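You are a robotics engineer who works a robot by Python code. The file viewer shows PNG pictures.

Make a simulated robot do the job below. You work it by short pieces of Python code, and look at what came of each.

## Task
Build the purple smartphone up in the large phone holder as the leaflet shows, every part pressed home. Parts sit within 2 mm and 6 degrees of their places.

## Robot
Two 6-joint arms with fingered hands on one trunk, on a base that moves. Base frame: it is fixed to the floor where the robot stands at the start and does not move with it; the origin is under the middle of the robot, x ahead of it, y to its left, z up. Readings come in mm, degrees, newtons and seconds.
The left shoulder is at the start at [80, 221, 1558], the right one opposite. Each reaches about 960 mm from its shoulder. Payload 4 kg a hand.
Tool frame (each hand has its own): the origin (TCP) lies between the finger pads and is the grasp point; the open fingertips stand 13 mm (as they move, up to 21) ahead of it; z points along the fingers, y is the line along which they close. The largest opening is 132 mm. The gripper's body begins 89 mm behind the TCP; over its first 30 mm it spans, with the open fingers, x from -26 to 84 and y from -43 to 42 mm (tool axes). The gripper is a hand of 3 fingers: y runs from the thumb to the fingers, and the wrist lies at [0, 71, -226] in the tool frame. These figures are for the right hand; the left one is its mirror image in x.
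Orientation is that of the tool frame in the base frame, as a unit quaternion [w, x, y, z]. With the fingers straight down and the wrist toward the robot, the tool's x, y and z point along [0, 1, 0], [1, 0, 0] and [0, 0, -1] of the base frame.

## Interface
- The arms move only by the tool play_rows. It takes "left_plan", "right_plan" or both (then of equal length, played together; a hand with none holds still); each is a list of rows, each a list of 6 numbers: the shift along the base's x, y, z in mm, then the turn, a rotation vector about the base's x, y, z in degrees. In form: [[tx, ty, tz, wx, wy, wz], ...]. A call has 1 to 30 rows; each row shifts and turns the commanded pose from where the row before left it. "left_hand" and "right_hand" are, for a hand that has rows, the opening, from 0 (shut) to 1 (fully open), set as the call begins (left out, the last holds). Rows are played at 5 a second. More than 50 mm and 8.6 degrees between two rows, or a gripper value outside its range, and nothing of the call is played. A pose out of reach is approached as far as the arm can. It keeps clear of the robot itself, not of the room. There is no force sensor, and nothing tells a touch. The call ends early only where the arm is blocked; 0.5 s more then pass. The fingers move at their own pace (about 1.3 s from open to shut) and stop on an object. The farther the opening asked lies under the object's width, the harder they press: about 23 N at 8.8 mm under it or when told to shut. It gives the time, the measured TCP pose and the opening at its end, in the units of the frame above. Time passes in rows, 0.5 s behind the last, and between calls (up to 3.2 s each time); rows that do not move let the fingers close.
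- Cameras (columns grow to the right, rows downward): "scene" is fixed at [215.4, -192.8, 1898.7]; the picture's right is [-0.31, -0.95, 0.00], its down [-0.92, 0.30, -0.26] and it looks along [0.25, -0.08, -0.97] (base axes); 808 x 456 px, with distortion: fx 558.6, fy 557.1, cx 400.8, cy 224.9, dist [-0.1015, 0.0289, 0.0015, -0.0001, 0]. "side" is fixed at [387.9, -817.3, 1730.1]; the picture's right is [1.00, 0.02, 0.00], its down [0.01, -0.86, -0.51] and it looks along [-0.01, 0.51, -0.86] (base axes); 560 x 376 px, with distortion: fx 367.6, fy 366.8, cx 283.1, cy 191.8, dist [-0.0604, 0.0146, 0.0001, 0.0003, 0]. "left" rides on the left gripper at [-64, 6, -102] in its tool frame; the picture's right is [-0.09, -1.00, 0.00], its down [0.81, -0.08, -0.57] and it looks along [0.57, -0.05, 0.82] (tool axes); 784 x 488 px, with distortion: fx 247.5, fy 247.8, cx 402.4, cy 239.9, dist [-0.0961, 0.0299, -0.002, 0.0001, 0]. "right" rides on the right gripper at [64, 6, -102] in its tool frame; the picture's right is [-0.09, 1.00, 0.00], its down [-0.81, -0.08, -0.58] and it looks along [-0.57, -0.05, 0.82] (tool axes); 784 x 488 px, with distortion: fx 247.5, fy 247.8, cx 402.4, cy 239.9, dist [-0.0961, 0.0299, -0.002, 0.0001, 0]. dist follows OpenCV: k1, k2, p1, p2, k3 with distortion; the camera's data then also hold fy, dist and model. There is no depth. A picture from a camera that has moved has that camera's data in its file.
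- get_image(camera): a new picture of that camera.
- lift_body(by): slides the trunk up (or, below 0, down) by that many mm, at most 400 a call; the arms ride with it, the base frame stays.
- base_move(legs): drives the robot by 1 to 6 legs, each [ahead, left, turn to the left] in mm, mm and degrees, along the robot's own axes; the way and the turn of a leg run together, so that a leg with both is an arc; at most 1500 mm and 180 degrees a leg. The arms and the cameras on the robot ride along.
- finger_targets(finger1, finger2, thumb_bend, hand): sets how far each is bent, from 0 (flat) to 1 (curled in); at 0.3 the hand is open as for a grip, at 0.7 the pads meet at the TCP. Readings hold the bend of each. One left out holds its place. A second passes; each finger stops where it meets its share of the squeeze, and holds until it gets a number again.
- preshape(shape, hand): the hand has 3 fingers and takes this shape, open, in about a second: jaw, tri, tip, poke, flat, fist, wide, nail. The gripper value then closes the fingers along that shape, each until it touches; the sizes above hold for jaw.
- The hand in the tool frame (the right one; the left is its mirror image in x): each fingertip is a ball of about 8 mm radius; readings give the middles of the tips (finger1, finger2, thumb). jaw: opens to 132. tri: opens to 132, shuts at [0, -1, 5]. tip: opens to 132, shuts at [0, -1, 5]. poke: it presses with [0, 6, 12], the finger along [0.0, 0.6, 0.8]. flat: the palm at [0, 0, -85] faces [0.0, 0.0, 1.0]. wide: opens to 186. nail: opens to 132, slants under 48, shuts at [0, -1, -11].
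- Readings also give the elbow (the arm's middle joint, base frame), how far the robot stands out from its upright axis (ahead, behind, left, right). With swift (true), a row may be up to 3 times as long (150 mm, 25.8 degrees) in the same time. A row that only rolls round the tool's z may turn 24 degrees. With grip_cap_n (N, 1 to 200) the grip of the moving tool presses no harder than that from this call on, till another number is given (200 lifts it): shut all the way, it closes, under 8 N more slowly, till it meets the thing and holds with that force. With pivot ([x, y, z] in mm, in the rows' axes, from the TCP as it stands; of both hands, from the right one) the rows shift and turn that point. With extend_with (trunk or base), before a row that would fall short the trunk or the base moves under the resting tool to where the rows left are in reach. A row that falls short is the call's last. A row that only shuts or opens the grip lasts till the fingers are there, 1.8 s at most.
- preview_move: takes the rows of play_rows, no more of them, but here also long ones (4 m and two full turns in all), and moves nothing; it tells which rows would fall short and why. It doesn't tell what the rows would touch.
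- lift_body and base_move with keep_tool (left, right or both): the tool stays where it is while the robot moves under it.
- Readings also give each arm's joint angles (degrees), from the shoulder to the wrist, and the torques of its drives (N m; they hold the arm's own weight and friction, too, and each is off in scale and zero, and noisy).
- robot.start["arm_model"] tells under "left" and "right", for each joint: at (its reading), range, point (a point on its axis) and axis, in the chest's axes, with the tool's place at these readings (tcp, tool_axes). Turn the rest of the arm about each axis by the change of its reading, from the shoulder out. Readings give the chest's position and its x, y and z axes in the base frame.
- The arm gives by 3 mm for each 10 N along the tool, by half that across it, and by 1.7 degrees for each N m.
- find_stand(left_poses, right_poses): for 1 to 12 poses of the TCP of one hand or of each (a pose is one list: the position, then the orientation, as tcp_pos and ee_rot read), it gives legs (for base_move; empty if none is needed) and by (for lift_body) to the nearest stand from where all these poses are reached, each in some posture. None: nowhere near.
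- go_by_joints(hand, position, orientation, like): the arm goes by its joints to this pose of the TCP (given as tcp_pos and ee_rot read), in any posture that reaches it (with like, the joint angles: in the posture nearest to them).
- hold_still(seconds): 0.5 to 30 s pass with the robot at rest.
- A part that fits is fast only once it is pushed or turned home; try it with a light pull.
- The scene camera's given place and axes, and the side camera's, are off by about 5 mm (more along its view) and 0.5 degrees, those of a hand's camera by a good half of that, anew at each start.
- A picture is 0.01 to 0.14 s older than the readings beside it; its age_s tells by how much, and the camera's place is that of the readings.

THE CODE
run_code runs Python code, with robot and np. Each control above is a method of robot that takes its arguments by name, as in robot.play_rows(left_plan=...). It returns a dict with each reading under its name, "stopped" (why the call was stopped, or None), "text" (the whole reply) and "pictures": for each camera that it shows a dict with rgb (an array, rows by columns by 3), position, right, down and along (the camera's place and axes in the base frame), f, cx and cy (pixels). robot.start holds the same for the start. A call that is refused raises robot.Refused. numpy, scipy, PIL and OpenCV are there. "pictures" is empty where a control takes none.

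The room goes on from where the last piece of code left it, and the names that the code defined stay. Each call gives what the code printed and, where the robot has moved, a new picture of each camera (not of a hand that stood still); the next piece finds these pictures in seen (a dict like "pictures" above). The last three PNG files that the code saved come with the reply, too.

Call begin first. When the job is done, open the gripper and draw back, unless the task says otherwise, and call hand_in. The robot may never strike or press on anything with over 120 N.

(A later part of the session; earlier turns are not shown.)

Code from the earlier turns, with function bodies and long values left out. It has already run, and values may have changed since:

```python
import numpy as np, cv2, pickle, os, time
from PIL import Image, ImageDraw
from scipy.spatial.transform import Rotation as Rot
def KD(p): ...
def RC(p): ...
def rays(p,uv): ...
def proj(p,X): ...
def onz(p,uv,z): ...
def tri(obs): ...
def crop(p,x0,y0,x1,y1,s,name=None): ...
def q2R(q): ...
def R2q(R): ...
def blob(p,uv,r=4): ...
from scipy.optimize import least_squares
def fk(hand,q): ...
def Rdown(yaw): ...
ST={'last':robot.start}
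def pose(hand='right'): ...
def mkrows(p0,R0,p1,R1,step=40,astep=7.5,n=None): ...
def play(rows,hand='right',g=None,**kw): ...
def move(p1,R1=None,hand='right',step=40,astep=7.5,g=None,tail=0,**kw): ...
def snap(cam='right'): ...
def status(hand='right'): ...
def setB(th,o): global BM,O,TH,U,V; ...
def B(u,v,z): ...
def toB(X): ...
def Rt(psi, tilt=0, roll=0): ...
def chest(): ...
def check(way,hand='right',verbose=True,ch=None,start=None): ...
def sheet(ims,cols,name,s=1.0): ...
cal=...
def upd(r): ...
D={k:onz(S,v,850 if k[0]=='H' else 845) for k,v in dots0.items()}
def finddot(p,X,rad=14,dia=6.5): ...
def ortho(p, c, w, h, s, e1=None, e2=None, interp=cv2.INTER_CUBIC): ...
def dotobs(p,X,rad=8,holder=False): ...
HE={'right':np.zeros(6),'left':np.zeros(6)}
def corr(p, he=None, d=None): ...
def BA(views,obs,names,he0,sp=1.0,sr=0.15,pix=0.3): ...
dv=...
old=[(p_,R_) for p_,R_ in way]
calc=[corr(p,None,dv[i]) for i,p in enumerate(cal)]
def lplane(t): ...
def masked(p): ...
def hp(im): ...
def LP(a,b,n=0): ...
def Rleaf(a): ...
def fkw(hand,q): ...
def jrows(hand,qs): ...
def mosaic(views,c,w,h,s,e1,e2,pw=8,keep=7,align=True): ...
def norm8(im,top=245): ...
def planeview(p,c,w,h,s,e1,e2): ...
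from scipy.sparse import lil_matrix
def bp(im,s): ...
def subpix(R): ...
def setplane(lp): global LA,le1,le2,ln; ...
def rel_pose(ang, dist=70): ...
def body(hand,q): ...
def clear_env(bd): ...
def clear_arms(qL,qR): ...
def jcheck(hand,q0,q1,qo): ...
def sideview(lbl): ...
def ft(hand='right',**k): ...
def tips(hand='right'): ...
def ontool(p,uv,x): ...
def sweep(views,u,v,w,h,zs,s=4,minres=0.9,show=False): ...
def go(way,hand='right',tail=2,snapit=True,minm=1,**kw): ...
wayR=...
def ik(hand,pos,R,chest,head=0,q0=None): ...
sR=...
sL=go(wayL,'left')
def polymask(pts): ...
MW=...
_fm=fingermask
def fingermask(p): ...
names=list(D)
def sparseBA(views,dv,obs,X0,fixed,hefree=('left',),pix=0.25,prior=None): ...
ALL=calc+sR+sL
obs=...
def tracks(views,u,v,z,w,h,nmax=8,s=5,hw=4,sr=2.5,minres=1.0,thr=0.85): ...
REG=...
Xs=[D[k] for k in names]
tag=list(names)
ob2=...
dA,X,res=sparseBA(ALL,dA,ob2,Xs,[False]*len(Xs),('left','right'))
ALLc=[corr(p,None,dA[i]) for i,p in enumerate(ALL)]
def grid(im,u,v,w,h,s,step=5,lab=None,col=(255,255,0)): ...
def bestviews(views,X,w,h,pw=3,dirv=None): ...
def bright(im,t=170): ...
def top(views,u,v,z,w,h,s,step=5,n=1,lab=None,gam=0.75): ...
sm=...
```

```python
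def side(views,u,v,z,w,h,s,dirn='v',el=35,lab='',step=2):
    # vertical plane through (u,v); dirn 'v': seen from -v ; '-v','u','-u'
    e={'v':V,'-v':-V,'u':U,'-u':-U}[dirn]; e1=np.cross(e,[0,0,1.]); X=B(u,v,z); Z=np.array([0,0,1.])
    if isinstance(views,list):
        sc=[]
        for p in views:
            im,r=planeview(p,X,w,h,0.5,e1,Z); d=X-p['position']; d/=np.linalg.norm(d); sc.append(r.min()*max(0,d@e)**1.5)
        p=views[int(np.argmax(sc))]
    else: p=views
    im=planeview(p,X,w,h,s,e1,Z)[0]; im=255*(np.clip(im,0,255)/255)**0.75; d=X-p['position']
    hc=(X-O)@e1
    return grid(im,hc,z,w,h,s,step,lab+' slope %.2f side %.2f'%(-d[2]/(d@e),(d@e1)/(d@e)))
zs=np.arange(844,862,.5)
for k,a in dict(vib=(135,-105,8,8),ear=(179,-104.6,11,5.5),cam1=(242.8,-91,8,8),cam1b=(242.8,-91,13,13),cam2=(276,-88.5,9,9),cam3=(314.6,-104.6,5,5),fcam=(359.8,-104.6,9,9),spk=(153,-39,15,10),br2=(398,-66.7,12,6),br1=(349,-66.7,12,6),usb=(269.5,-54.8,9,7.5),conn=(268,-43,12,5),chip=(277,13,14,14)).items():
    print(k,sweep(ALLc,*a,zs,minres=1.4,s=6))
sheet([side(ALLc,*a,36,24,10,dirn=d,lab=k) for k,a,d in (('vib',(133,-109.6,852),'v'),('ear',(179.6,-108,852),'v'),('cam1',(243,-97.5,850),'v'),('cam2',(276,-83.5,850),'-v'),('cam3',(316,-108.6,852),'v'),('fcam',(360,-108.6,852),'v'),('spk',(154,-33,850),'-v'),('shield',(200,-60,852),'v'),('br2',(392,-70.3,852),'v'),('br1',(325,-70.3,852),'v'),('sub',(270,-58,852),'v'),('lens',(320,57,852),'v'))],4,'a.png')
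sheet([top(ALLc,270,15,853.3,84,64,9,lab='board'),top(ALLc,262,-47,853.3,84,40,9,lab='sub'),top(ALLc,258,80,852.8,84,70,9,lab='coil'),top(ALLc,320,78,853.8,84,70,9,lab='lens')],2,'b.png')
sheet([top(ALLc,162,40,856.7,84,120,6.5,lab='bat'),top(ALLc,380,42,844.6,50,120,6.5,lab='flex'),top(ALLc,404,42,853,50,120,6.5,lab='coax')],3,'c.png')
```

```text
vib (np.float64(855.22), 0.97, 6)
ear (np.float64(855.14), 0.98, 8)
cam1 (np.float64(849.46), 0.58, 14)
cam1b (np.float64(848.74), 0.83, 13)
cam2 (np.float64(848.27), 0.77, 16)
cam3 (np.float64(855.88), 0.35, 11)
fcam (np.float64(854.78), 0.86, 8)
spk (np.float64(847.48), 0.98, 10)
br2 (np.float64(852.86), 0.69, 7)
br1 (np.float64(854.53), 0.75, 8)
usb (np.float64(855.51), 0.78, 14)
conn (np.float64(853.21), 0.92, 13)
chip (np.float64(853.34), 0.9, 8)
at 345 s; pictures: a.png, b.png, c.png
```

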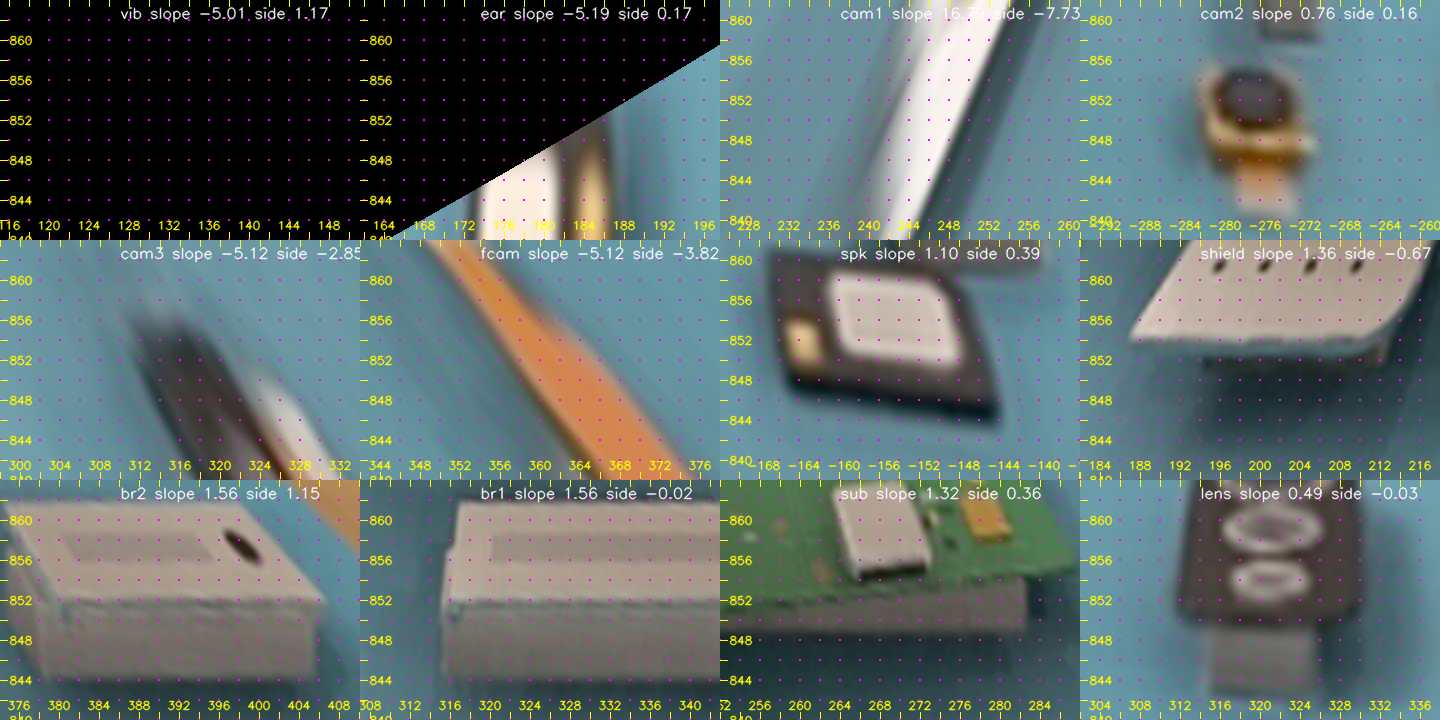

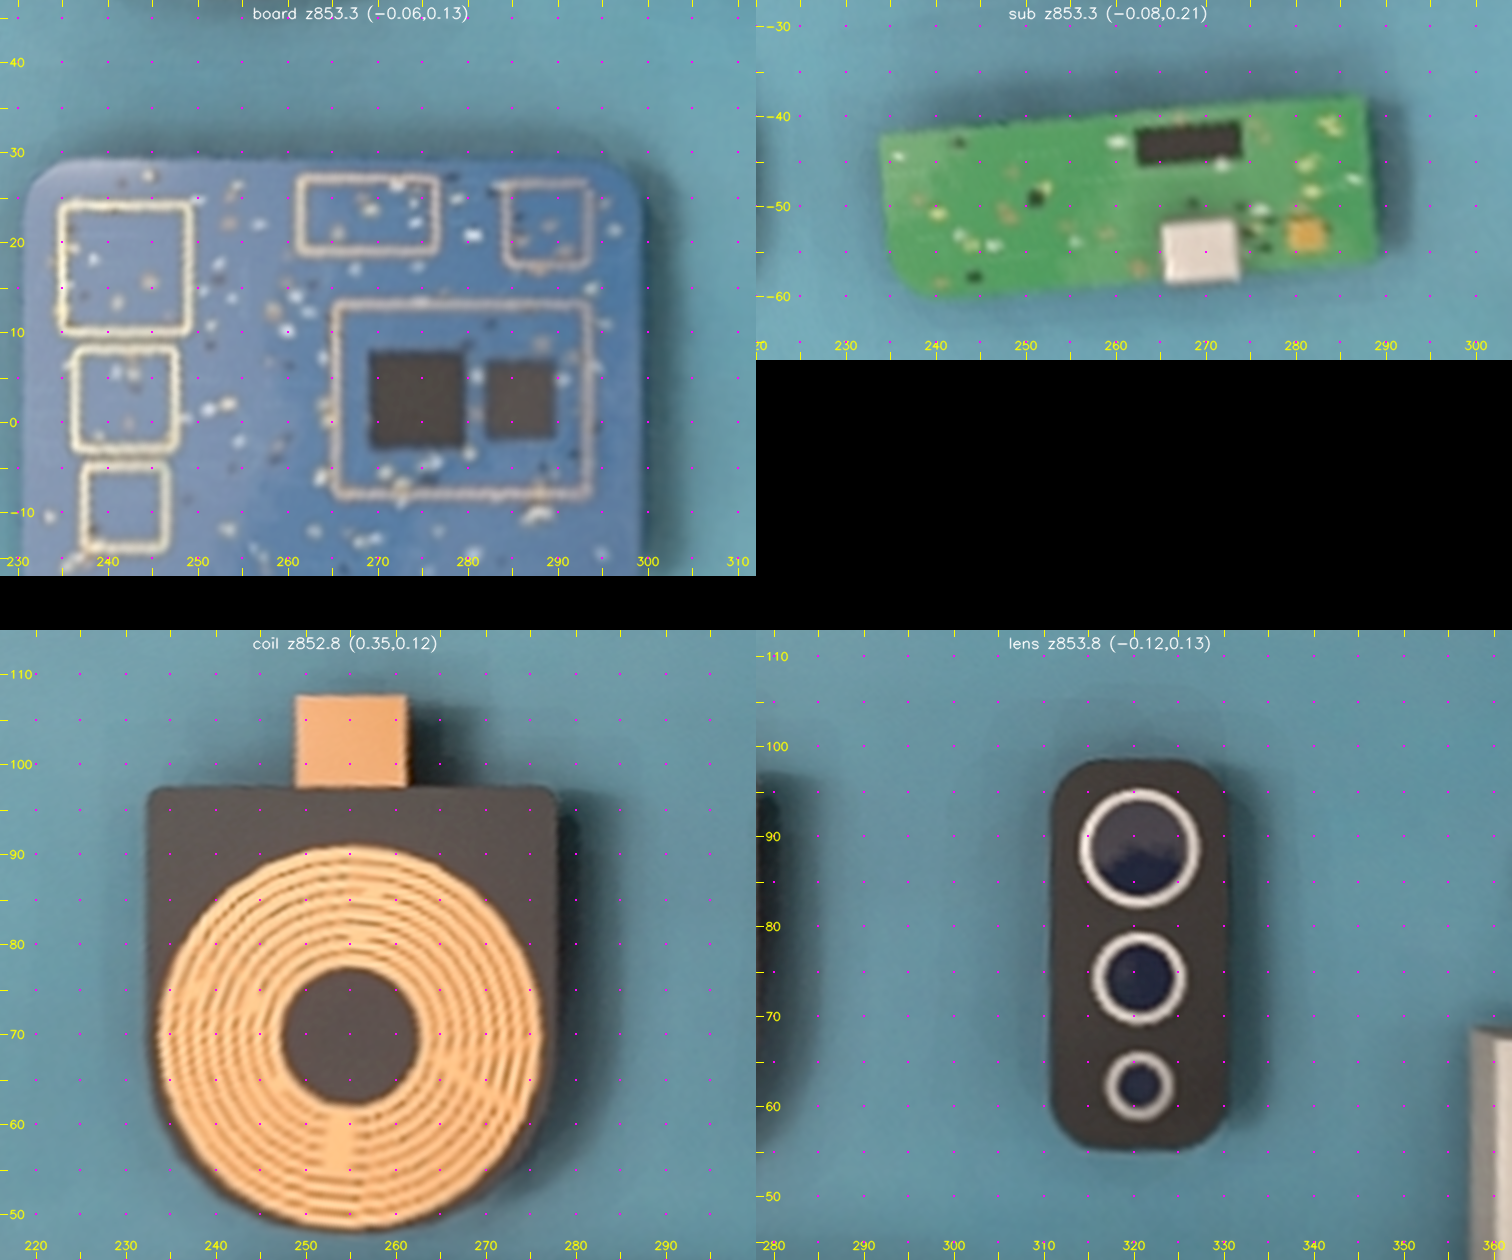

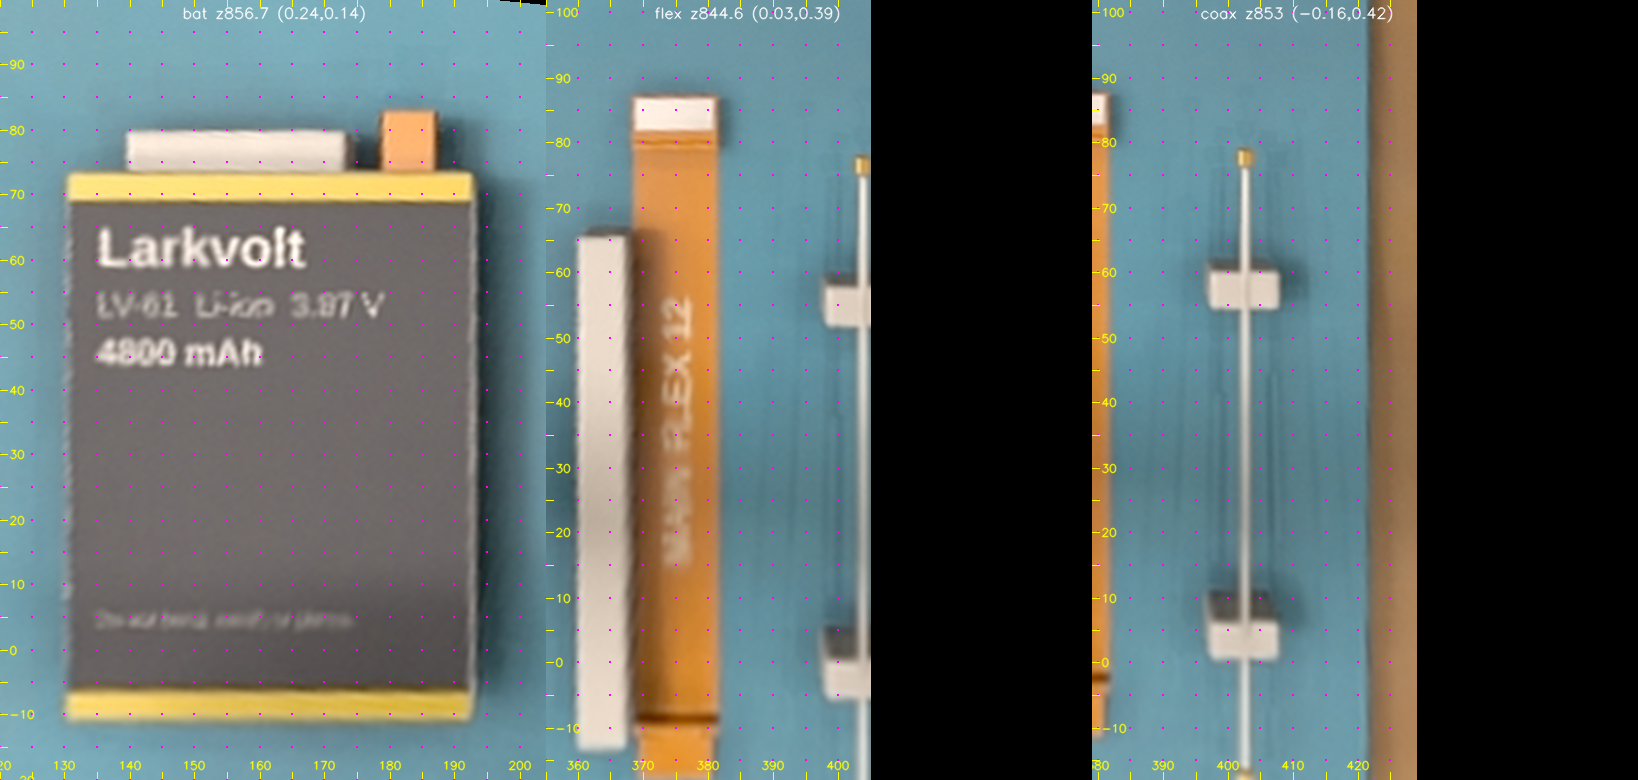

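```python
zs=np.arange(846,874,.5)
for k,a in dict(padc=(25,-74,10,10),padc2=(-25,74,10,10),post=(43,55,12,18),post2=(0,-86,18,12),midcu=(-145,30,30,10),midstripe=(-180,-10,24,10),fr_top=(-250,20,30,10),fr_lab=(-280,-96,12,12),back=(-380,40,20,10)).items():
    print(k,sweep(ALLc,*a,zs,minres=1.1,s=5))
def top2(views,u,v,z,w,h,s,parts=3,**k):
    hs=h/parts; ims=[]
    for i in range(parts):
        vv=v+h/2-hs*(i+.5); p=bestviews(views,B(u,vv,z),w,hs,pw=4)[0]; ims.append(planeview(p,B(u,vv,z),w,hs,s,U,V)[0])
    im=255*(np.clip(np.vstack(ims),0,255)/255)**0.75
    return grid(im,u,v,w,h,s,5,k.get('lab','')+' z%g'%z)
sheet([top2(ALLc,0,0,864,110,192,5,lab='holder'),top2(ALLc,-160,-25,855,100,192,5,lab='mid'),top2(ALLc,-270,-25,857,100,192,5,lab='frame')],3,'a.png')
```

```text
padc (np.float64(857.92), 0.87, 12)
padc2 (np.float64(861.76), 0.82, 11)
post (np.float64(865.48), 0.46, 12)
post2 (np.float64(868.57), 0.49, 7)
midcu (np.float64(854.51), 0.85, 9)
midstripe (np.float64(854.9), 0.96, 12)
fr_top (np.float64(858.5), 0.79, 8)
fr_lab (np.float64(851.28), 0.5, 1)
back (np.float64(853.3), 0.88, 4)
at 345 s; pictures: a.png
```

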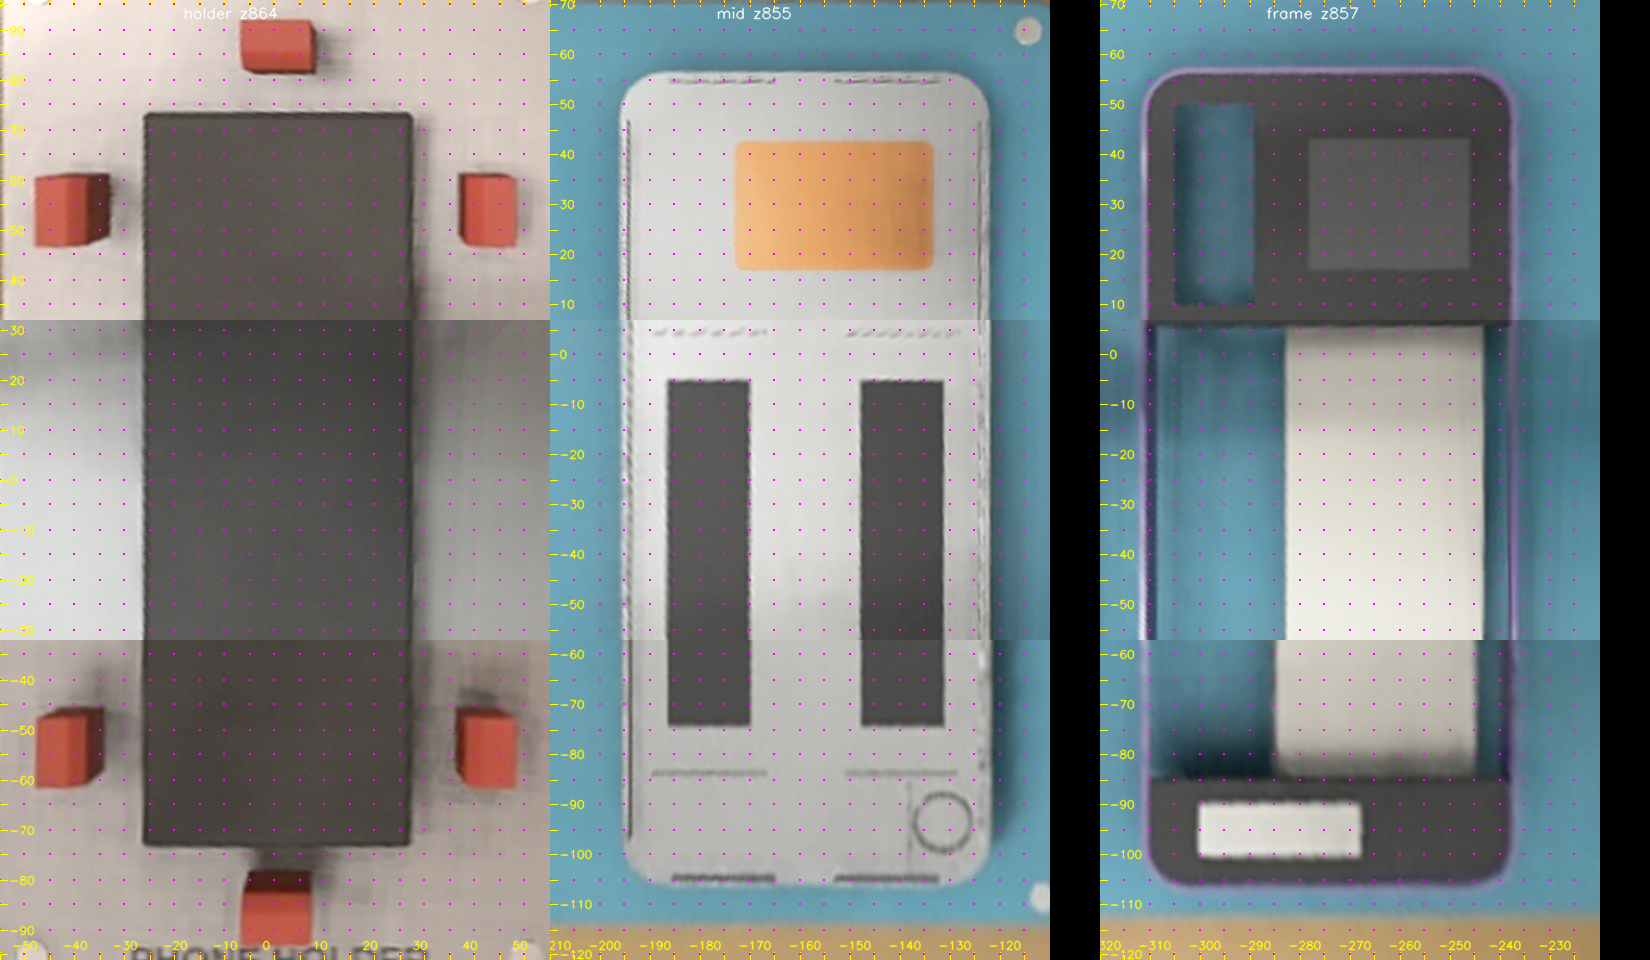

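```python
def edge(views,ax,pos,c,z,L=10,sign=0,rng=3,ch=None,cond=None,minres=1.0,s=8,verbose=False):
    # line at u=pos (ax='u') centred v=c, or v=pos (ax='v') centred u=c. sign: +1 brightness rises with coordinate
    A=[];e1,e2=(U,V) if ax=='u' else (V,-U)
    X=B(pos,c,z) if ax=='u' else B(c,pos,z)
    for p in views:
        d=p['position']-X; sl=(d@e1)/d[2]
        if cond is not None and not cond(sl): continue
        im,r=planeview(p,X,2*rng+2,L,s,e1,e2)
        if r.min()<minres: continue
        g=(im.mean(2) if ch is None else im@np.array(ch,float)).mean(0); dg=np.gradient(cv2.GaussianBlur(g[None].astype(np.float32),(0,0),1.5)[0])
        dg=np.abs(dg) if sign==0 else dg*sign
        i=s+int(np.argmax(dg[s:-s])); 
        if dg[i]*s<8 or dg[i]<dg[i-1] or dg[i]<dg[i+1]: continue
        x=i+(dg[i-1]-dg[i+1])/(2*(dg[i-1]-2*dg[i]+dg[i+1])); A.append((sl,pos+(x-(len(g)-1)/2)/s))
    A=np.array(A)
    if verbose: print(A[np.argsort(A[:,0])].T)
    if len(A)<2 or np.ptp(A[:,0])<0.15: return (round(A[:,1].mean(),2) if len(A) else None,None,len(A))
    so=least_squares(lambda x:(x[0]-x[1]*A[:,0]-A[:,1])/0.15,[np.median(A[:,1]),0],loss='cauchy')
    return round(float(so.x[0]),2),round(float(z+so.x[1]),2),len(A),round(float(np.median(np.abs(so.fun))*.15),2)
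print('pad L',edge(ALLc,'u',-26,0,863,30,-1,cond=lambda s:s>-0.03))
print('pad R',edge(ALLc,'u',27,0,863,30,1,cond=lambda s:s<0.03))
print('pad far',edge(ALLc,'v',73,-17,863,12,1,cond=lambda s:s<0.03))
print('pad near',edge(ALLc,'v',-73,-17,863,12,-1,cond=lambda s:s>-0.03))
red=[1,-1,0]
print('post outer R',edge(ALLc,'u',48,-54,867,8,-1,ch=red,cond=lambda s:s<0.03,rng=4))
print('post outer L',edge(ALLc,'u',-47,-54,867,8,1,ch=red,cond=lambda s:s>-0.03,rng=4))
print('post v',edge(ALLc,'v',-47,45,867,3,-1,ch=red,cond=lambda s:s<0.03,rng=4),edge(ALLc,'v',-61,45,867,3,1,ch=red,cond=lambda s:s>-0.03,rng=4))
nb=[1,0,-1]
for c in (30,-75):
    print('mid L',edge(ALLc,'u',-196,c,855,20,1,ch=nb,cond=lambda s:s>-0.03),'mid R',edge(ALLc,'u',-122,c,855,20,-1,ch=nb,cond=lambda s:s<0.03))
print('mid far',edge(ALLc,'v',56.5,-159,855,8,-1,ch=nb,cond=lambda s:s<0.03),'near',edge(ALLc,'v',-106,-159,855,8,1,ch=nb,cond=lambda s:s>-0.03))
print('stripes',[edge(ALLc,'u',a,-40,855,30,0,rng=2) for a in (-186.5,-170,-148,-131.5)],[edge(ALLc,'v',a,-178,855,10,0,rng=2) for a in (-5,-74)])
pu=[1,-1,0]
for c in (20,-60): print('frame L',edge(ALLc,'u',-311.5,c,858,20,1,ch=pu,cond=lambda s:s>-0.03),'R',edge(ALLc,'u',-237,c,858,20,-1,ch=pu,cond=lambda s:s<0.03))
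for c in (0,-60): print('back L',edge(ALLc,'u',-407,c,853,20,1,ch=pu,cond=lambda s:s>-0.03,rng=5),'R',edge(ALLc,'u',-333,c,853,20,-1,ch=pu,cond=lambda s:s<0.03,rng=5))
sheet([side(ALLc,-26,0,858,130,36,6,'u',lab='holder from left',step=5),side(ALLc,-196,-25,853,130,36,6,'u',lab='mid',step=5),side(ALLc,-237,-25,853,130,36,6,'-u',lab='frame',step=5),side(ALLc,-333,-25,853,130,36,6,'-u',lab='back',step=5)],2,'a.png')
```

```text
pad L (-26.64, 863.17, 12, 0.07)
pad R (27.57, 863.16, 12, 0.07)
pad far (73.6, 863.38, 14, 0.05)
pad near (-73.69, 863.38, 11, 0.04)
post outer R (47.47, 867.78, 6, 0.02)
post outer L (-46.56, 868.02, 9, 0.08)
post v (-46.98, 867.91, 10, 0.08) (-60.93, 868.0, 11, 0.05)
mid L (-195.89, 855.71, 10, 0.2) mid R (-121.74, 854.68, 7, 0.03)
mid L (-195.79, 855.6, 7, 0.09) mid R (-121.62, 854.11, 5, 0.09)
mid far (56.75, 854.95, 7, 0.07) near (-106.76, 854.2, 7, 0.05)
stripes [(-186.67, 854.98, 13, 0.1), (-169.92, 855.04, 12, 0.1), (-147.86, 854.94, 14, 0.11), (-131.16, 854.88, 14, 0.07)] [(-5.11, 854.97, 15, 0.07), (-74.57, 854.73, 10, 0.08)]
frame L (-312.02, 857.75, 8, 0.09) R (-236.35, 856.74, 5, 0.05)
frame L (-311.99, 857.89, 6, 0.12) R (-236.41, 856.69, 3, 0.0)
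back L (-407.45, 849.62, 2, 0.0) R (np.float64(-331.16), None, 1)
back L (-406.03, 852.91, 3, 0.03) R (np.float64(-331.25), None, 1)
at 345 s; pictures: a.png
```

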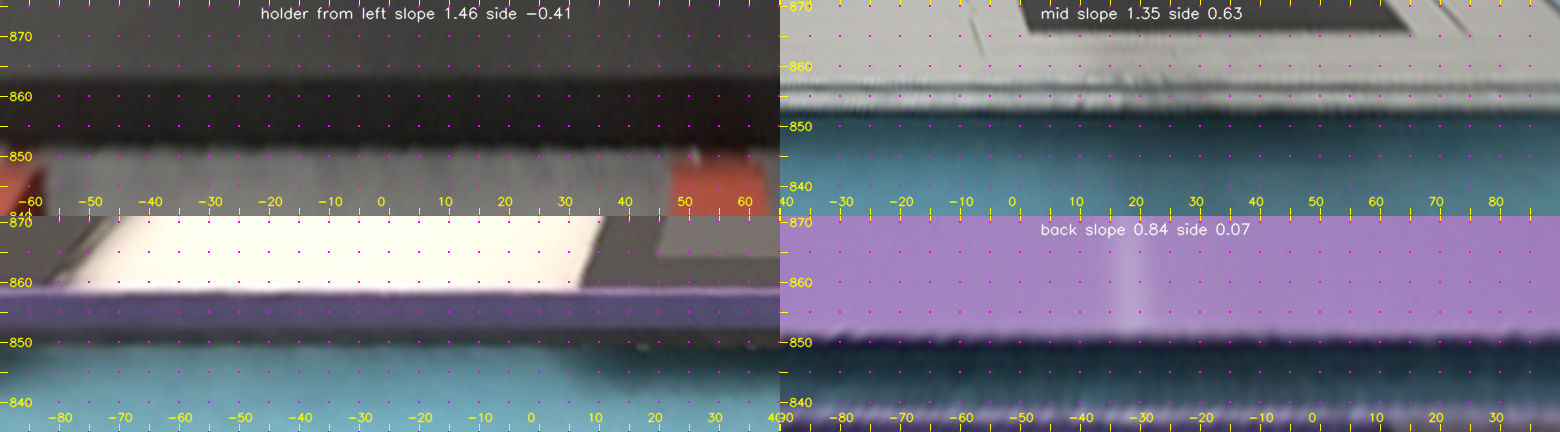

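```python
for cam in ('right','left'):
    A=np.array([(p['raw']['position']-p['tcp'])@p['Rt'] for p in ALLc if p['cam']==cam]); print(cam,A.mean(0),A.std(0))
    Rm=Rot.from_matrix([p['Rt'].T@RC(p['raw']).T for p in ALLc if p['cam']==cam]); print(np.degrees((Rm*Rm.mean().inv()).as_rotvec().std(0)))
# along straight survey legs: commanded vs true
idx=[i for i,p in enumerate(ALL) if any(p is s_ for s_ in sR[:14])]
M=np.array([ALL[i]['tcp'] for i in idx]); T=M+dA[idx,:3]; G=np.array([w[0] for w in wayR])
cmd=np.cumsum(np.r_[[M[0]],G[1:]-M[:-1]],0)
print(np.c_[(T-cmd)@BM,(M-cmd)@BM,(T-G)@BM])
```

```text
right [  64.33    6.02 -101.51] [0.85 1.17 0.78]
[0.09 0.07 0.09]
left [ -63.88    6.15 -101.72] [0.62 1.02 0.97]
[0.07 0.09 0.07]
[[ 0.13  0.32  0.07  0.    0.    0.    0.05 -0.07 -0.43]
 [-1.09 -0.35 -0.82 -0.84 -0.73 -1.3  -1.09 -0.35 -0.82]
 [-0.4   0.02  0.37  0.06 -0.19 -0.1   0.44  0.75  1.67]
 [-1.08 -0.37  0.13 -0.3  -0.47 -0.1  -1.14 -0.19  0.23]
 [-1.65 -1.55  0.5  -0.79 -1.87  0.7  -1.34 -1.08  0.6 ]
 [-1.56 -2.43 -0.88 -1.16 -2.   -0.9  -0.77 -0.57 -1.58]
 [-0.7   0.58 -1.25 -0.17 -0.17 -0.8   0.46  2.58 -0.35]
 [ 0.85  0.05 -0.33  0.63 -1.29 -1.1   1.02  0.22  0.47]
 [-0.73 -1.3  -0.92 -0.54 -1.31 -0.7  -1.36 -0.01  0.18]
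 [-0.04 -0.5  -0.92 -0.37 -0.08 -0.5   0.5   0.8  -0.22]
 [ 2.21  0.67 -2.71  0.96  0.91 -2.5   2.59  0.75 -2.21]
 [ 0.35  0.27 -1.64  0.27 -0.25 -1.8  -0.6  -0.64  0.86]
 [-0.19 -1.26 -0.13 -0.64 -1.45 -0.7  -0.46 -1.01  1.67]
 [ 1.72 -0.22  0.19  0.55 -0.09 -0.1   2.36  1.23  0.89]]
at 345 s; pictures: none, as the robot has not moved
```

```python
MT={};MR={}
for cam in ('right','left'):
    vs=[p for p in ALLc if p['cam']==cam]
    MT[cam]=np.mean([(p['position']-p['tcp'])@p['Rt'] for p in vs],0); MR[cam]=Rot.from_matrix([p['Rt'].T@RC(p).T for p in vs]).mean().as_matrix()
    print(cam,MT[cam],np.std([(p['position']-p['tcp'])@p['Rt'] for p in vs],0))
def toolpose(p):
    R=RC(p).T@MR[p['cam']].T; return p['position']-R@MT[p['cam']],R
T=np.array([toolpose(ALLc[i])[0] for i in idx]); Rs=[toolpose(ALLc[i])[1] for i in idx]
print(np.c_[(T-cmd)@BM,(T-M)@BM,[np.degrees(Rot.from_matrix(Rs[k]@wayR[k][1].T).as_rotvec())@BM for k in range(14)]]); print((T-cmd).std(0),(T-M).std(0))
T=np.array([toolpose(p)[0] for p in ALLc[:20]]); M=np.array([c['tcp'] for c in cal]); G=np.array([o[0] for o in old]); cmd=np.cumsum(np.r_[[T[0]],G[1:]-M[:-1]],0)
print((T-cmd).std(0),(T-M).std(0))
```

```text
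right [  65.07    4.77 -102.79] [0.67 0.97 0.61]
left [-64.43   4.73 -99.34] [0.47 0.81 0.61]
[[-0.09  0.23 -0.44 -0.09  0.23 -0.44 -0.18  0.16 -0.  ]
 [-1.54 -0.78 -0.57 -0.7  -0.05  0.73  0.28 -0.12  0.02]
 [-1.95 -0.23 -0.11 -2.01 -0.04 -0.01 -0.21 -0.21  0.  ]
 [-1.46 -0.52  0.25 -1.16 -0.05  0.35 -0.24 -0.38 -0.06]
 [-1.86 -0.31  1.01 -1.07  1.56  0.31  0.37  0.07 -0.1 ]
 [-1.45 -0.78 -0.04 -0.29  1.22  0.86  0.21 -0.09 -0.1 ]
 [-0.86 -1.08 -1.04 -0.69 -0.91 -0.24 -0.19  0.06  0.44]
 [-0.73 -1.21 -0.72 -1.36  0.08  0.38  0.23 -0.32 -0.41]
 [-1.58 -0.92 -0.61 -1.05  0.38  0.09 -0.22  0.42  0.01]
 [-0.99 -0.34 -0.35 -0.61 -0.26  0.15  0.22 -0.19  0.04]
 [-1.21  0.69 -1.63 -2.17 -0.22  0.87 -0.3  -0.14  0.03]
 [-1.25 -0.88 -1.02 -1.51 -0.63  0.78  0.03  0.2   0.01]
 [-0.76 -0.91 -0.7  -0.12  0.54  0.   -0.06 -0.22 -0.  ]
 [-1.3  -0.38 -0.52 -1.85 -0.29 -0.42 -0.02 -0.17 -0.05]]
[0.5  0.49 0.61] [0.57 0.71 0.43]
[0.49 0.71 0.57] [0.69 0.56 0.58]
at 345 s; pictures: none, as the robot has not moved
```

```python
GO={}
for cam in ('right','left'):
    vs=[p for p in ALLc if p['cam']==cam]
    A=np.vstack([np.c_[p['Rt'],np.eye(3)] for p in vs]); b=np.concatenate([p['position']-p['tcp'] for p in vs])
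    A=np.vstack([A,np.c_[np.zeros((3,3)),np.eye(3)*0.7]]); b=np.r_[b,0,0,0]
    x=np.linalg.lstsq(A,b,rcond=None)[0]; MT[cam]=x[:3]; GO[cam]=x[3:]; print(cam,x,(A@x-b).std())
LS=5
LM=[]
def addlm(tag,X,hw=4,views=None,yaw=0,p=None):
    p=p or bestviews(views or ALLc,X,2*hw,2*hw)[0]
    im,r=planeview(p,X,2*hw+1/LS,2*hw+1/LS,LS,U,V)
    if r.min()<0.8: return
    LM.append(dict(tag=tag,X=np.array(X,float),T=cv2.GaussianBlur(im,(0,0),LS*0.25),e1=U.copy(),e2=V.copy(),hw=hw))
def matchlm(p,l,sr=3,thr=0.8):
    X=l['X']; c=(X-p['position'])@RC(p).T
    if c[2]<30 or abs(c[0])>2*c[2] or abs(c[1])>1.2*c[2]: return None
    w=2*(l['hw']+sr)+1/LS; im,r=planeview(p,X,w,w,LS,l['e1'],l['e2']); k=int(sr*LS)
    if r[k:-k,k:-k].min()<0.6: return None
    g=cv2.GaussianBlur(im,(0,0),LS*0.25)
    o=subpix(cv2.matchTemplate(g,l['T'],cv2.TM_CCOEFF_NORMED))
    if o is None or o[2]<thr: return None
    return proj(p,X+l['e1']*(o[0]-k)/LS-l['e2']*(o[1]-k)/LS)
def loc(p,skip=(),verbose=False):
    p=dict(p.get('raw',p)); 
    if 'mask' not in p: p['mask']=np.zeros((488,784),bool); p['mask'][430:]=True
    cam=p['cam']; q=corr(p); d0=np.zeros(6); d0[:3]=0.5*(p['tcp']+GO[cam]+p['Rt']@MT[cam]-q['position']); d=d0.copy()
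    for it in range(2):
        q=corr(p,None,d); Xs=[];uv=[];tg=[]
        for k,Xd in D.items():
            if k in('Lnl','Lfl'): continue
            o=dotobs(q,Xd,8,k[0]=='H')
            if o is not None and o[1]>0.8: Xs.append(Xd);uv.append(o[0]);tg.append(k)
        for l in LM:
            if l['tag'] in skip: continue
            o=matchlm(q,l,3 if it==0 else 1.4)
            if o is not None: Xs.append(l['X']);uv.append(o);tg.append(l['tag'])
        if not Xs: break
        Xs=np.array(Xs);uv=np.array(uv)
        def f(x,sc):
            r=(proj(corr(p,None,x),Xs)-uv)/sc; n=np.linalg.norm(r,axis=1,keepdims=True)+1e-9
            return np.r_[(r*np.sqrt(2*np.log1p(n*n/2))/n).ravel(),(x-d0)/np.array([.55]*3+[.08]*3)]
        for sc in ((1.5,0.3) if it==0 else (0.25,)):
            so=least_squares(f,d,args=(sc,)); d=so.x
    q=corr(p,None,d); q['T'],q['R']=toolpose(q); q['n']=len(Xs)
    if len(Xs):
        e=np.linalg.norm(proj(q,Xs)-uv,axis=1); q['n']=int((e<0.7).sum()); q['sig']=np.sqrt(np.diag(np.linalg.inv(so.jac.T@so.jac)))[:3]
        if verbose: print([(t,round(float(x),1)) for t,x in zip(tg,e)])
    else: q['sig']=np.ones(3)*.55
    return q
for x,t in zip(X[len(names):],tag[len(names):]): addlm(t,x)
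for t,a,hw in (('vib',(135,-104.6,855.2),3.6),('ear',(177.5,-104.6,855.1),3.2),('ear',(183,-104.6,855.1),3.2),('spk',(148,-38,847.5),4),('spk',(160,-38,847.5),4),('cam1',(242.8,-91,848.7),6),('cam2',(276,-88.5,848.2),4.6),('br2',(400.5,-66.7,852.8),3),('br1',(348.5,-66.7,852.8),3),('fcam',(359.8,-104.6,855),5),('bat',(138,-6,856.7),4),('bat',(165,4,856.7),4),('bat',(140,4,856.7),4),('bat',(186,-6,856.7),4)):
    addlm(t,B(*a),hw)
for a in [(x_,y_) for x_ in (-186.67,-169.92,-147.86,-131.16) for y_ in (-5.11,-74.57)]+[(-172,42),(-134,42),(-172,18),(-134,18)]: addlm('mid',B(*a,854.95),4)
addlm('mid',B(-131.5,-93.5,855.3),6.5)
t0=time.time()
for i in (22,25,30,38,45,57,60,66):
    q=loc(ALL[i]); print(i,q['cam'],q['n'],q['sig'],(q['position']-ALLc[i]['position']))
print(time.time()-t0,len(LM))
```

```text
right [  65.05    4.71 -102.81    0.26    0.72   -0.02] 0.6203402225659657
left [-64.56   4.58 -99.31   0.24  -0.54   0.06] 0.542246367681411
22 right 10 [0.08 0.08 0.16] [-0.11 -0.03  0.12]
25 right 17 [0.05 0.06 0.1 ] [-0.01  0.05  0.03]
30 right 27 [0.05 0.05 0.09] [-0.01 -0.02 -0.08]
38 right 42 [0.03 0.05 0.04] [ 0.07  0.02 -0.03]
45 right 35 [0.04 0.04 0.06] [0.11 0.06 0.01]
57 left 6 [0.07 0.08 0.2 ] [-0.01 -0.07 -0.12]
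60 left 5 [0.21 0.37 0.35] [-0.06  0.44  0.49]
66 left 20 [0.13 0.11 0.1 ] [ 0.07 -0.1   0.21]
4.77216911315918 77
at 345 s; pictures: none, as the robot has not moved
```

```python
EST={}
def resync(hand):
    p_,R_=pose(hand); EST[hand]=[p_+GO[hand],R_]
resync('left');resync('right')
GONE=set()
def look(hand='right',sync=True,quiet=False):
    q=loc(snap(hand),GONE); q['est']=(EST[hand][0].copy(),EST[hand][1].copy()); q['tq']=np.array(ST['last'][hand+'_joint torques']); q['gap']=ST['last'][hand+'_finger_gap']
    q['dev']=(q['T']-EST[hand][0])@BM
    if not quiet: print('look',hand[0],q['id'],'T',toB(q['T']),'dev',q['dev'],'rot',np.degrees(Rot.from_matrix(q['R']@EST[hand][1].T).as_rotvec())@BM,'n',q['n'],'sz %.2f'%q['sig'][2])
    if sync: EST[hand]=[q['T'].copy(),q['R'].copy()]
    return q
def mv(p1=None,R1=None,hand='right',step=40,astep=7.5,g=None,tail=1,chk=True,**kw):
    p0,R0=EST[hand]; p1=p0 if p1 is None else np.array(p1,float); R1=R0 if R1 is None else R1
    if chk and (np.linalg.norm(p1-p0)>25 or Rot.from_matrix(R1@R0.T).magnitude()>0.1):
        (m,e),=check([(p1,R1)],hand,verbose=False)
        if m<0.5 or e>1: check([(p1,R1)],hand); raise Exception('path not ok')
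    r=play(mkrows(p0,R0,p1,R1,step,astep)+[[0]*6]*tail,hand,g,**kw)
    EST[hand]=[p1.copy(),R1.copy()]
    if r.get('stopped') or 'out of reach' in r['text']: resync(hand); raise Exception('move cut short: '+str(r.get('stopped')))
    return r
def rel(du=0,dv=0,dz=0,hand='right',**kw): return mv(EST[hand][0]+U*du+V*dv+[0,0,dz],None,hand,**kw)
def grip(mm,hand='right',n=4,**kw): return play([[0]*6]*n,hand,g=min(1,max(0,mm/132)),**kw)
def settle(p1,R1,hand='right',tol=0.3,n=3):
    for i in range(n):
        mv(p1,R1,hand,tail=2); q=look(hand,quiet=True); e=q['T']-p1
        if np.abs(e).max()<tol: break
    print('settle',hand[0],q['id'],'T',toB(q['T']),'err',e@BM,'rot',np.degrees(Rot.from_matrix(q['R']@R1.T).as_rotvec())@BM,'n',q['n'],'it',i)
    return q
def drawballs(q,x0=250,y0=130,x1=570,y1=330,s=4,tp=None,src=None):
    src=src or q; T,R=toolpose(src); im=np.array(crop(q,x0,y0,x1,y1,s)); im=(255*(im/255)**0.7).astype(np.uint8)
    for t,r in zip(src['tips'] if tp is None else tp,(8,8,8.8)):
        c=T+R@t; d=c-q['position']; L=np.linalg.norm(d); d/=L; a=np.cross(d,[0.3,0.5,0.8]); a/=np.linalg.norm(a); b=np.cross(d,a)
        th=np.linspace(0,2*np.pi,40)[:,None]; uv=proj(q,c+r/np.sqrt(1-(r/L)**2)*(a*np.cos(th)+b*np.sin(th)))
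        for x,y in ((uv-[x0,y0]+.5)*s-.5): cv2.circle(im,(int(round(x)),int(round(y))),1,(255,255,0),-1)
    return im
mv(B(-200,0,950),Rt(90),'left'); mv(B(-200,0,950),Rt(0,0,-25),'left'); mv(B(-159,-25,930),Rt(-90),'left')
upd(robot.preshape(shape='jaw',hand='left')); grip(90,'left',6); tips('left')
q=settle(B(-158.8,-25,895),Rt(-90),'left')
upd(robot.preshape(shape='jaw',hand='right')); grip(14,'right',8); tips(); q2=look()
sheet([drawballs(q,200,150,600,290,3.8),drawballs(q2,200,150,600,290,3.8)],1,'a.png')
```

```text
jaw 91.1 [[-12.2, 53.2, 4.7], [12.5, 52.2, 4.9], [0.0, -53.6, 5.2]] [0.43, 0.43, 0.42]
settle l 139 T [-159.19  -25.14  895.  ] err [-0.39 -0.14 -0.  ] rot [ 0.17  0.08 -0.11] n 15 it 2
jaw 13.6 [[12.1, 14.4, 6.2], [-12.3, 16.1, 4.5], [0.2, -16.3, 4.1]] [0.65, 0.65, 0.66]
look r 140 T [300.23   1.28 958.92] dev [-0.23  0.72 -0.26] rot [0.08 0.05 0.13] n 36 sz 0.12
at 363 s; pictures: scene, right, left, side, a.png
```

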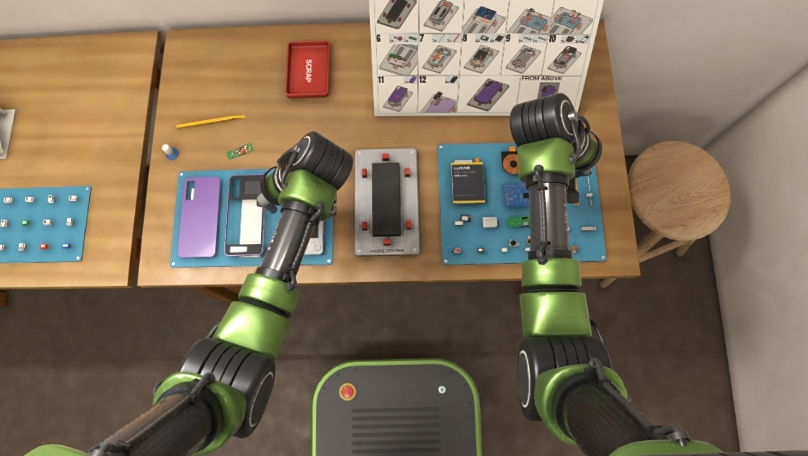

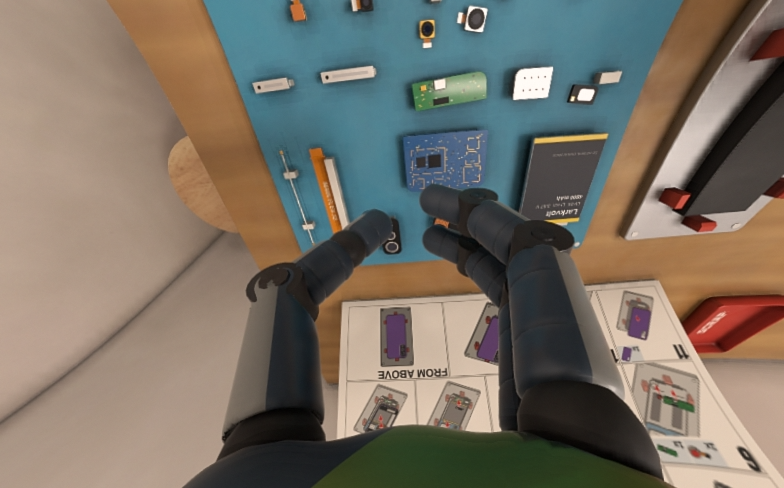

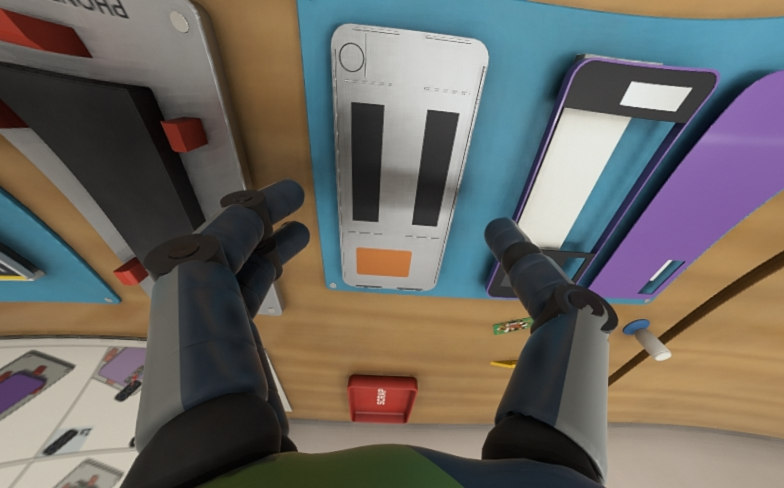

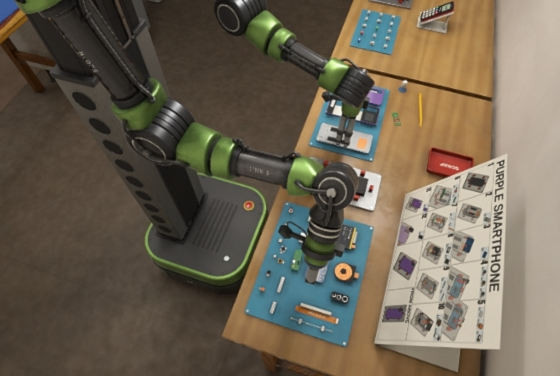

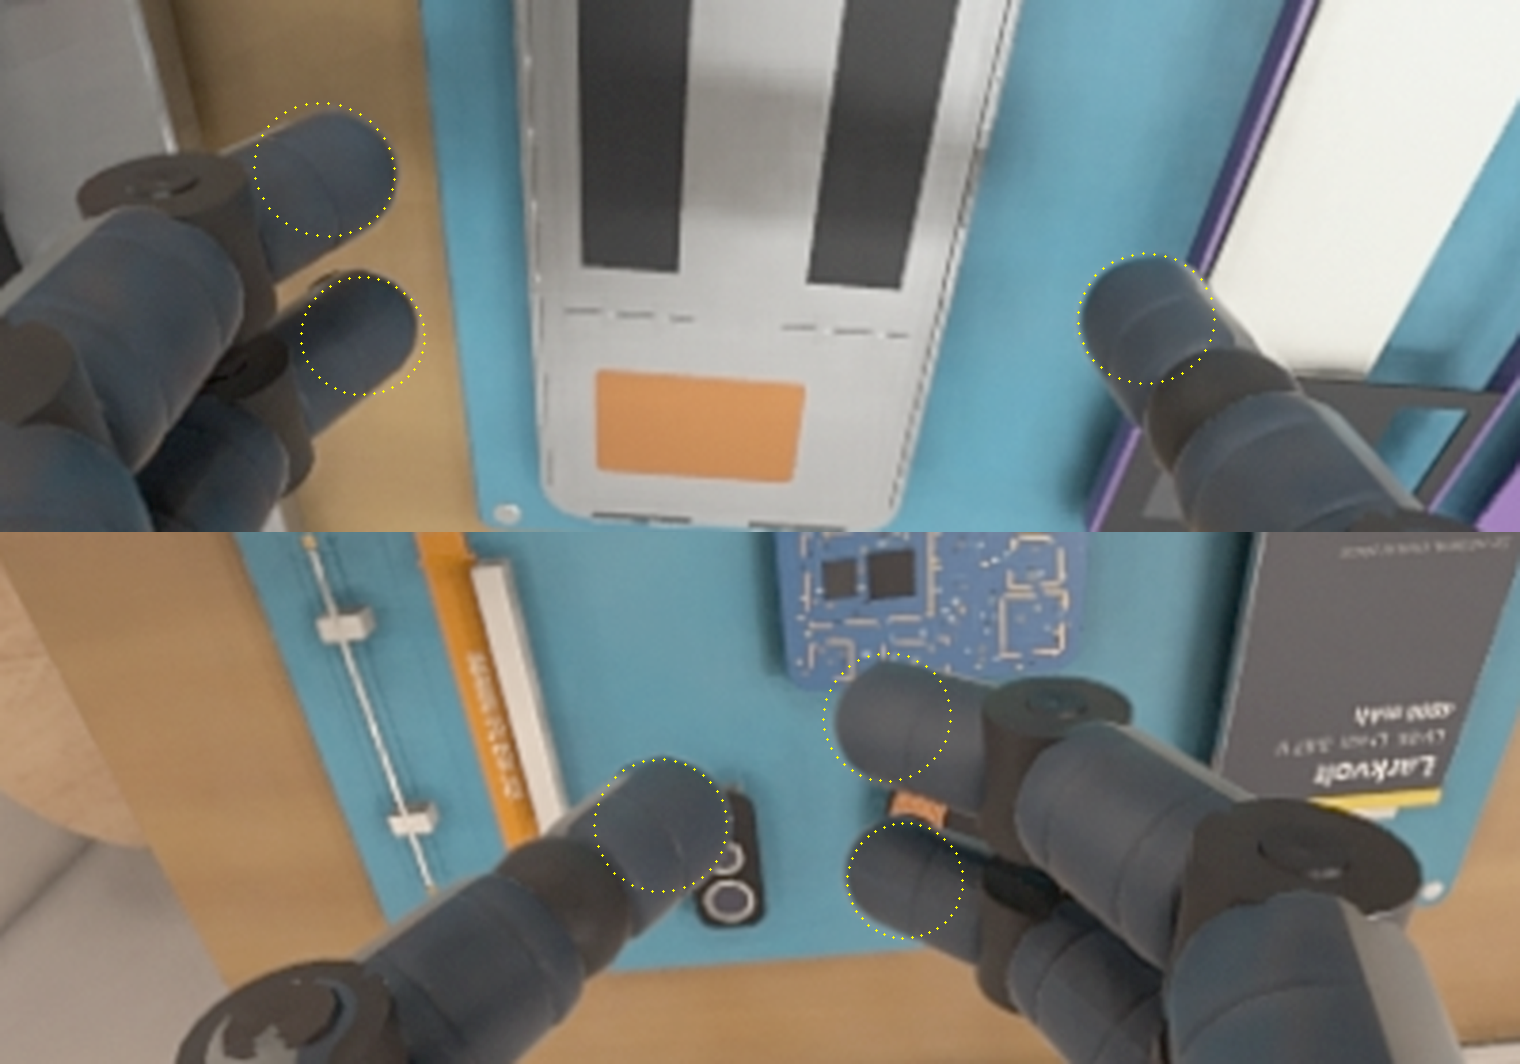

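```python
def jac(hand):
    q=ST['last'][hand+'_joint angles']; c,h=chest(); J=[]
    p0,_=fkw(hand,q)
    for i in range(7):
        q2=np.array(q,float); q2[i]+=0.1; J.append((fkw(hand,q2)[0]-p0)/np.radians(0.1)/1000)
    return np.array(J)
def tq(hand='right',n=1):
    t=[np.array(ST['last'][hand+'_joint torques'])]
    return np.mean(t,0)
def force(t1,t0,hand='right'):
    J=jac(hand); w=np.array([1,1,0,1.5,4,4,4.])
    return -(np.linalg.lstsq(J*w[:,None],(t1-t0)*w,rcond=None)[0])@BM
settle(B(-158.8,-25,870),Rt(-90),'left',n=2); t0_=tq('left')
rel(dz=-11.4,hand='left',step=6); q=look('left'); print(force(tq('left'),t0_,'left'))
grip(60,'left',6,grip_cap_n=15); tips('left'); q=look('left',sync=False)
rel(dz=8,hand='left',step=4); GONE.add('mid'); q1=look('left'); tips('left')
rel(dz=22,hand='left',step=10); q2=look('left'); tips('left')
Image.fromarray(drawballs(q,200,100,600,290,3)).save('a.png')
```

```text
settle l 142 T [-158.37  -24.67  870.66] err [0.43 0.33 0.66] rot [-0.11 -0.24 -0.1 ] n 15 it 1
look l 143 T [-158.65  -24.29  859.85] dev [-0.28  0.38  0.59] rot [0.   0.01 0.01] n 15 sz 0.09
[-0.02 -0.48  0.58]
jaw 68.5 [[-11.6, 41.7, 5.2], [12.2, 43.0, 4.4], [-0.1, -44.5, 3.6]] [0.49, 0.49, 0.49]
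look l 144 T [-158.75  -24.49  859.69] dev [-0.1  -0.2  -0.15] rot [ 0.01  0.03 -0.  ] n 15 sz 0.09
look l 145 T [-158.94  -24.5   867.87] dev [-0.29 -0.21  0.03] rot [-0.03  0.02 -0.  ] n 2 sz 0.31
jaw 53.0 [[-11.6, 33.7, 5.0], [11.7, 34.0, 4.5], [-0.5, -36.1, 3.5]] [0.54, 0.54, 0.53]
look l 146 T [-158.65  -24.78  889.48] dev [ 0.29 -0.28 -0.39] rot [-0.05 -0.03 -0.01] n 3 sz 0.33
jaw 59.9 [[-11.5, 37.7, 4.2], [11.8, 37.8, 4.2], [-0.3, -39.4, 4.2]] [0.52, 0.52, 0.52]
at 370 s; pictures: scene, left, side, a.png
```

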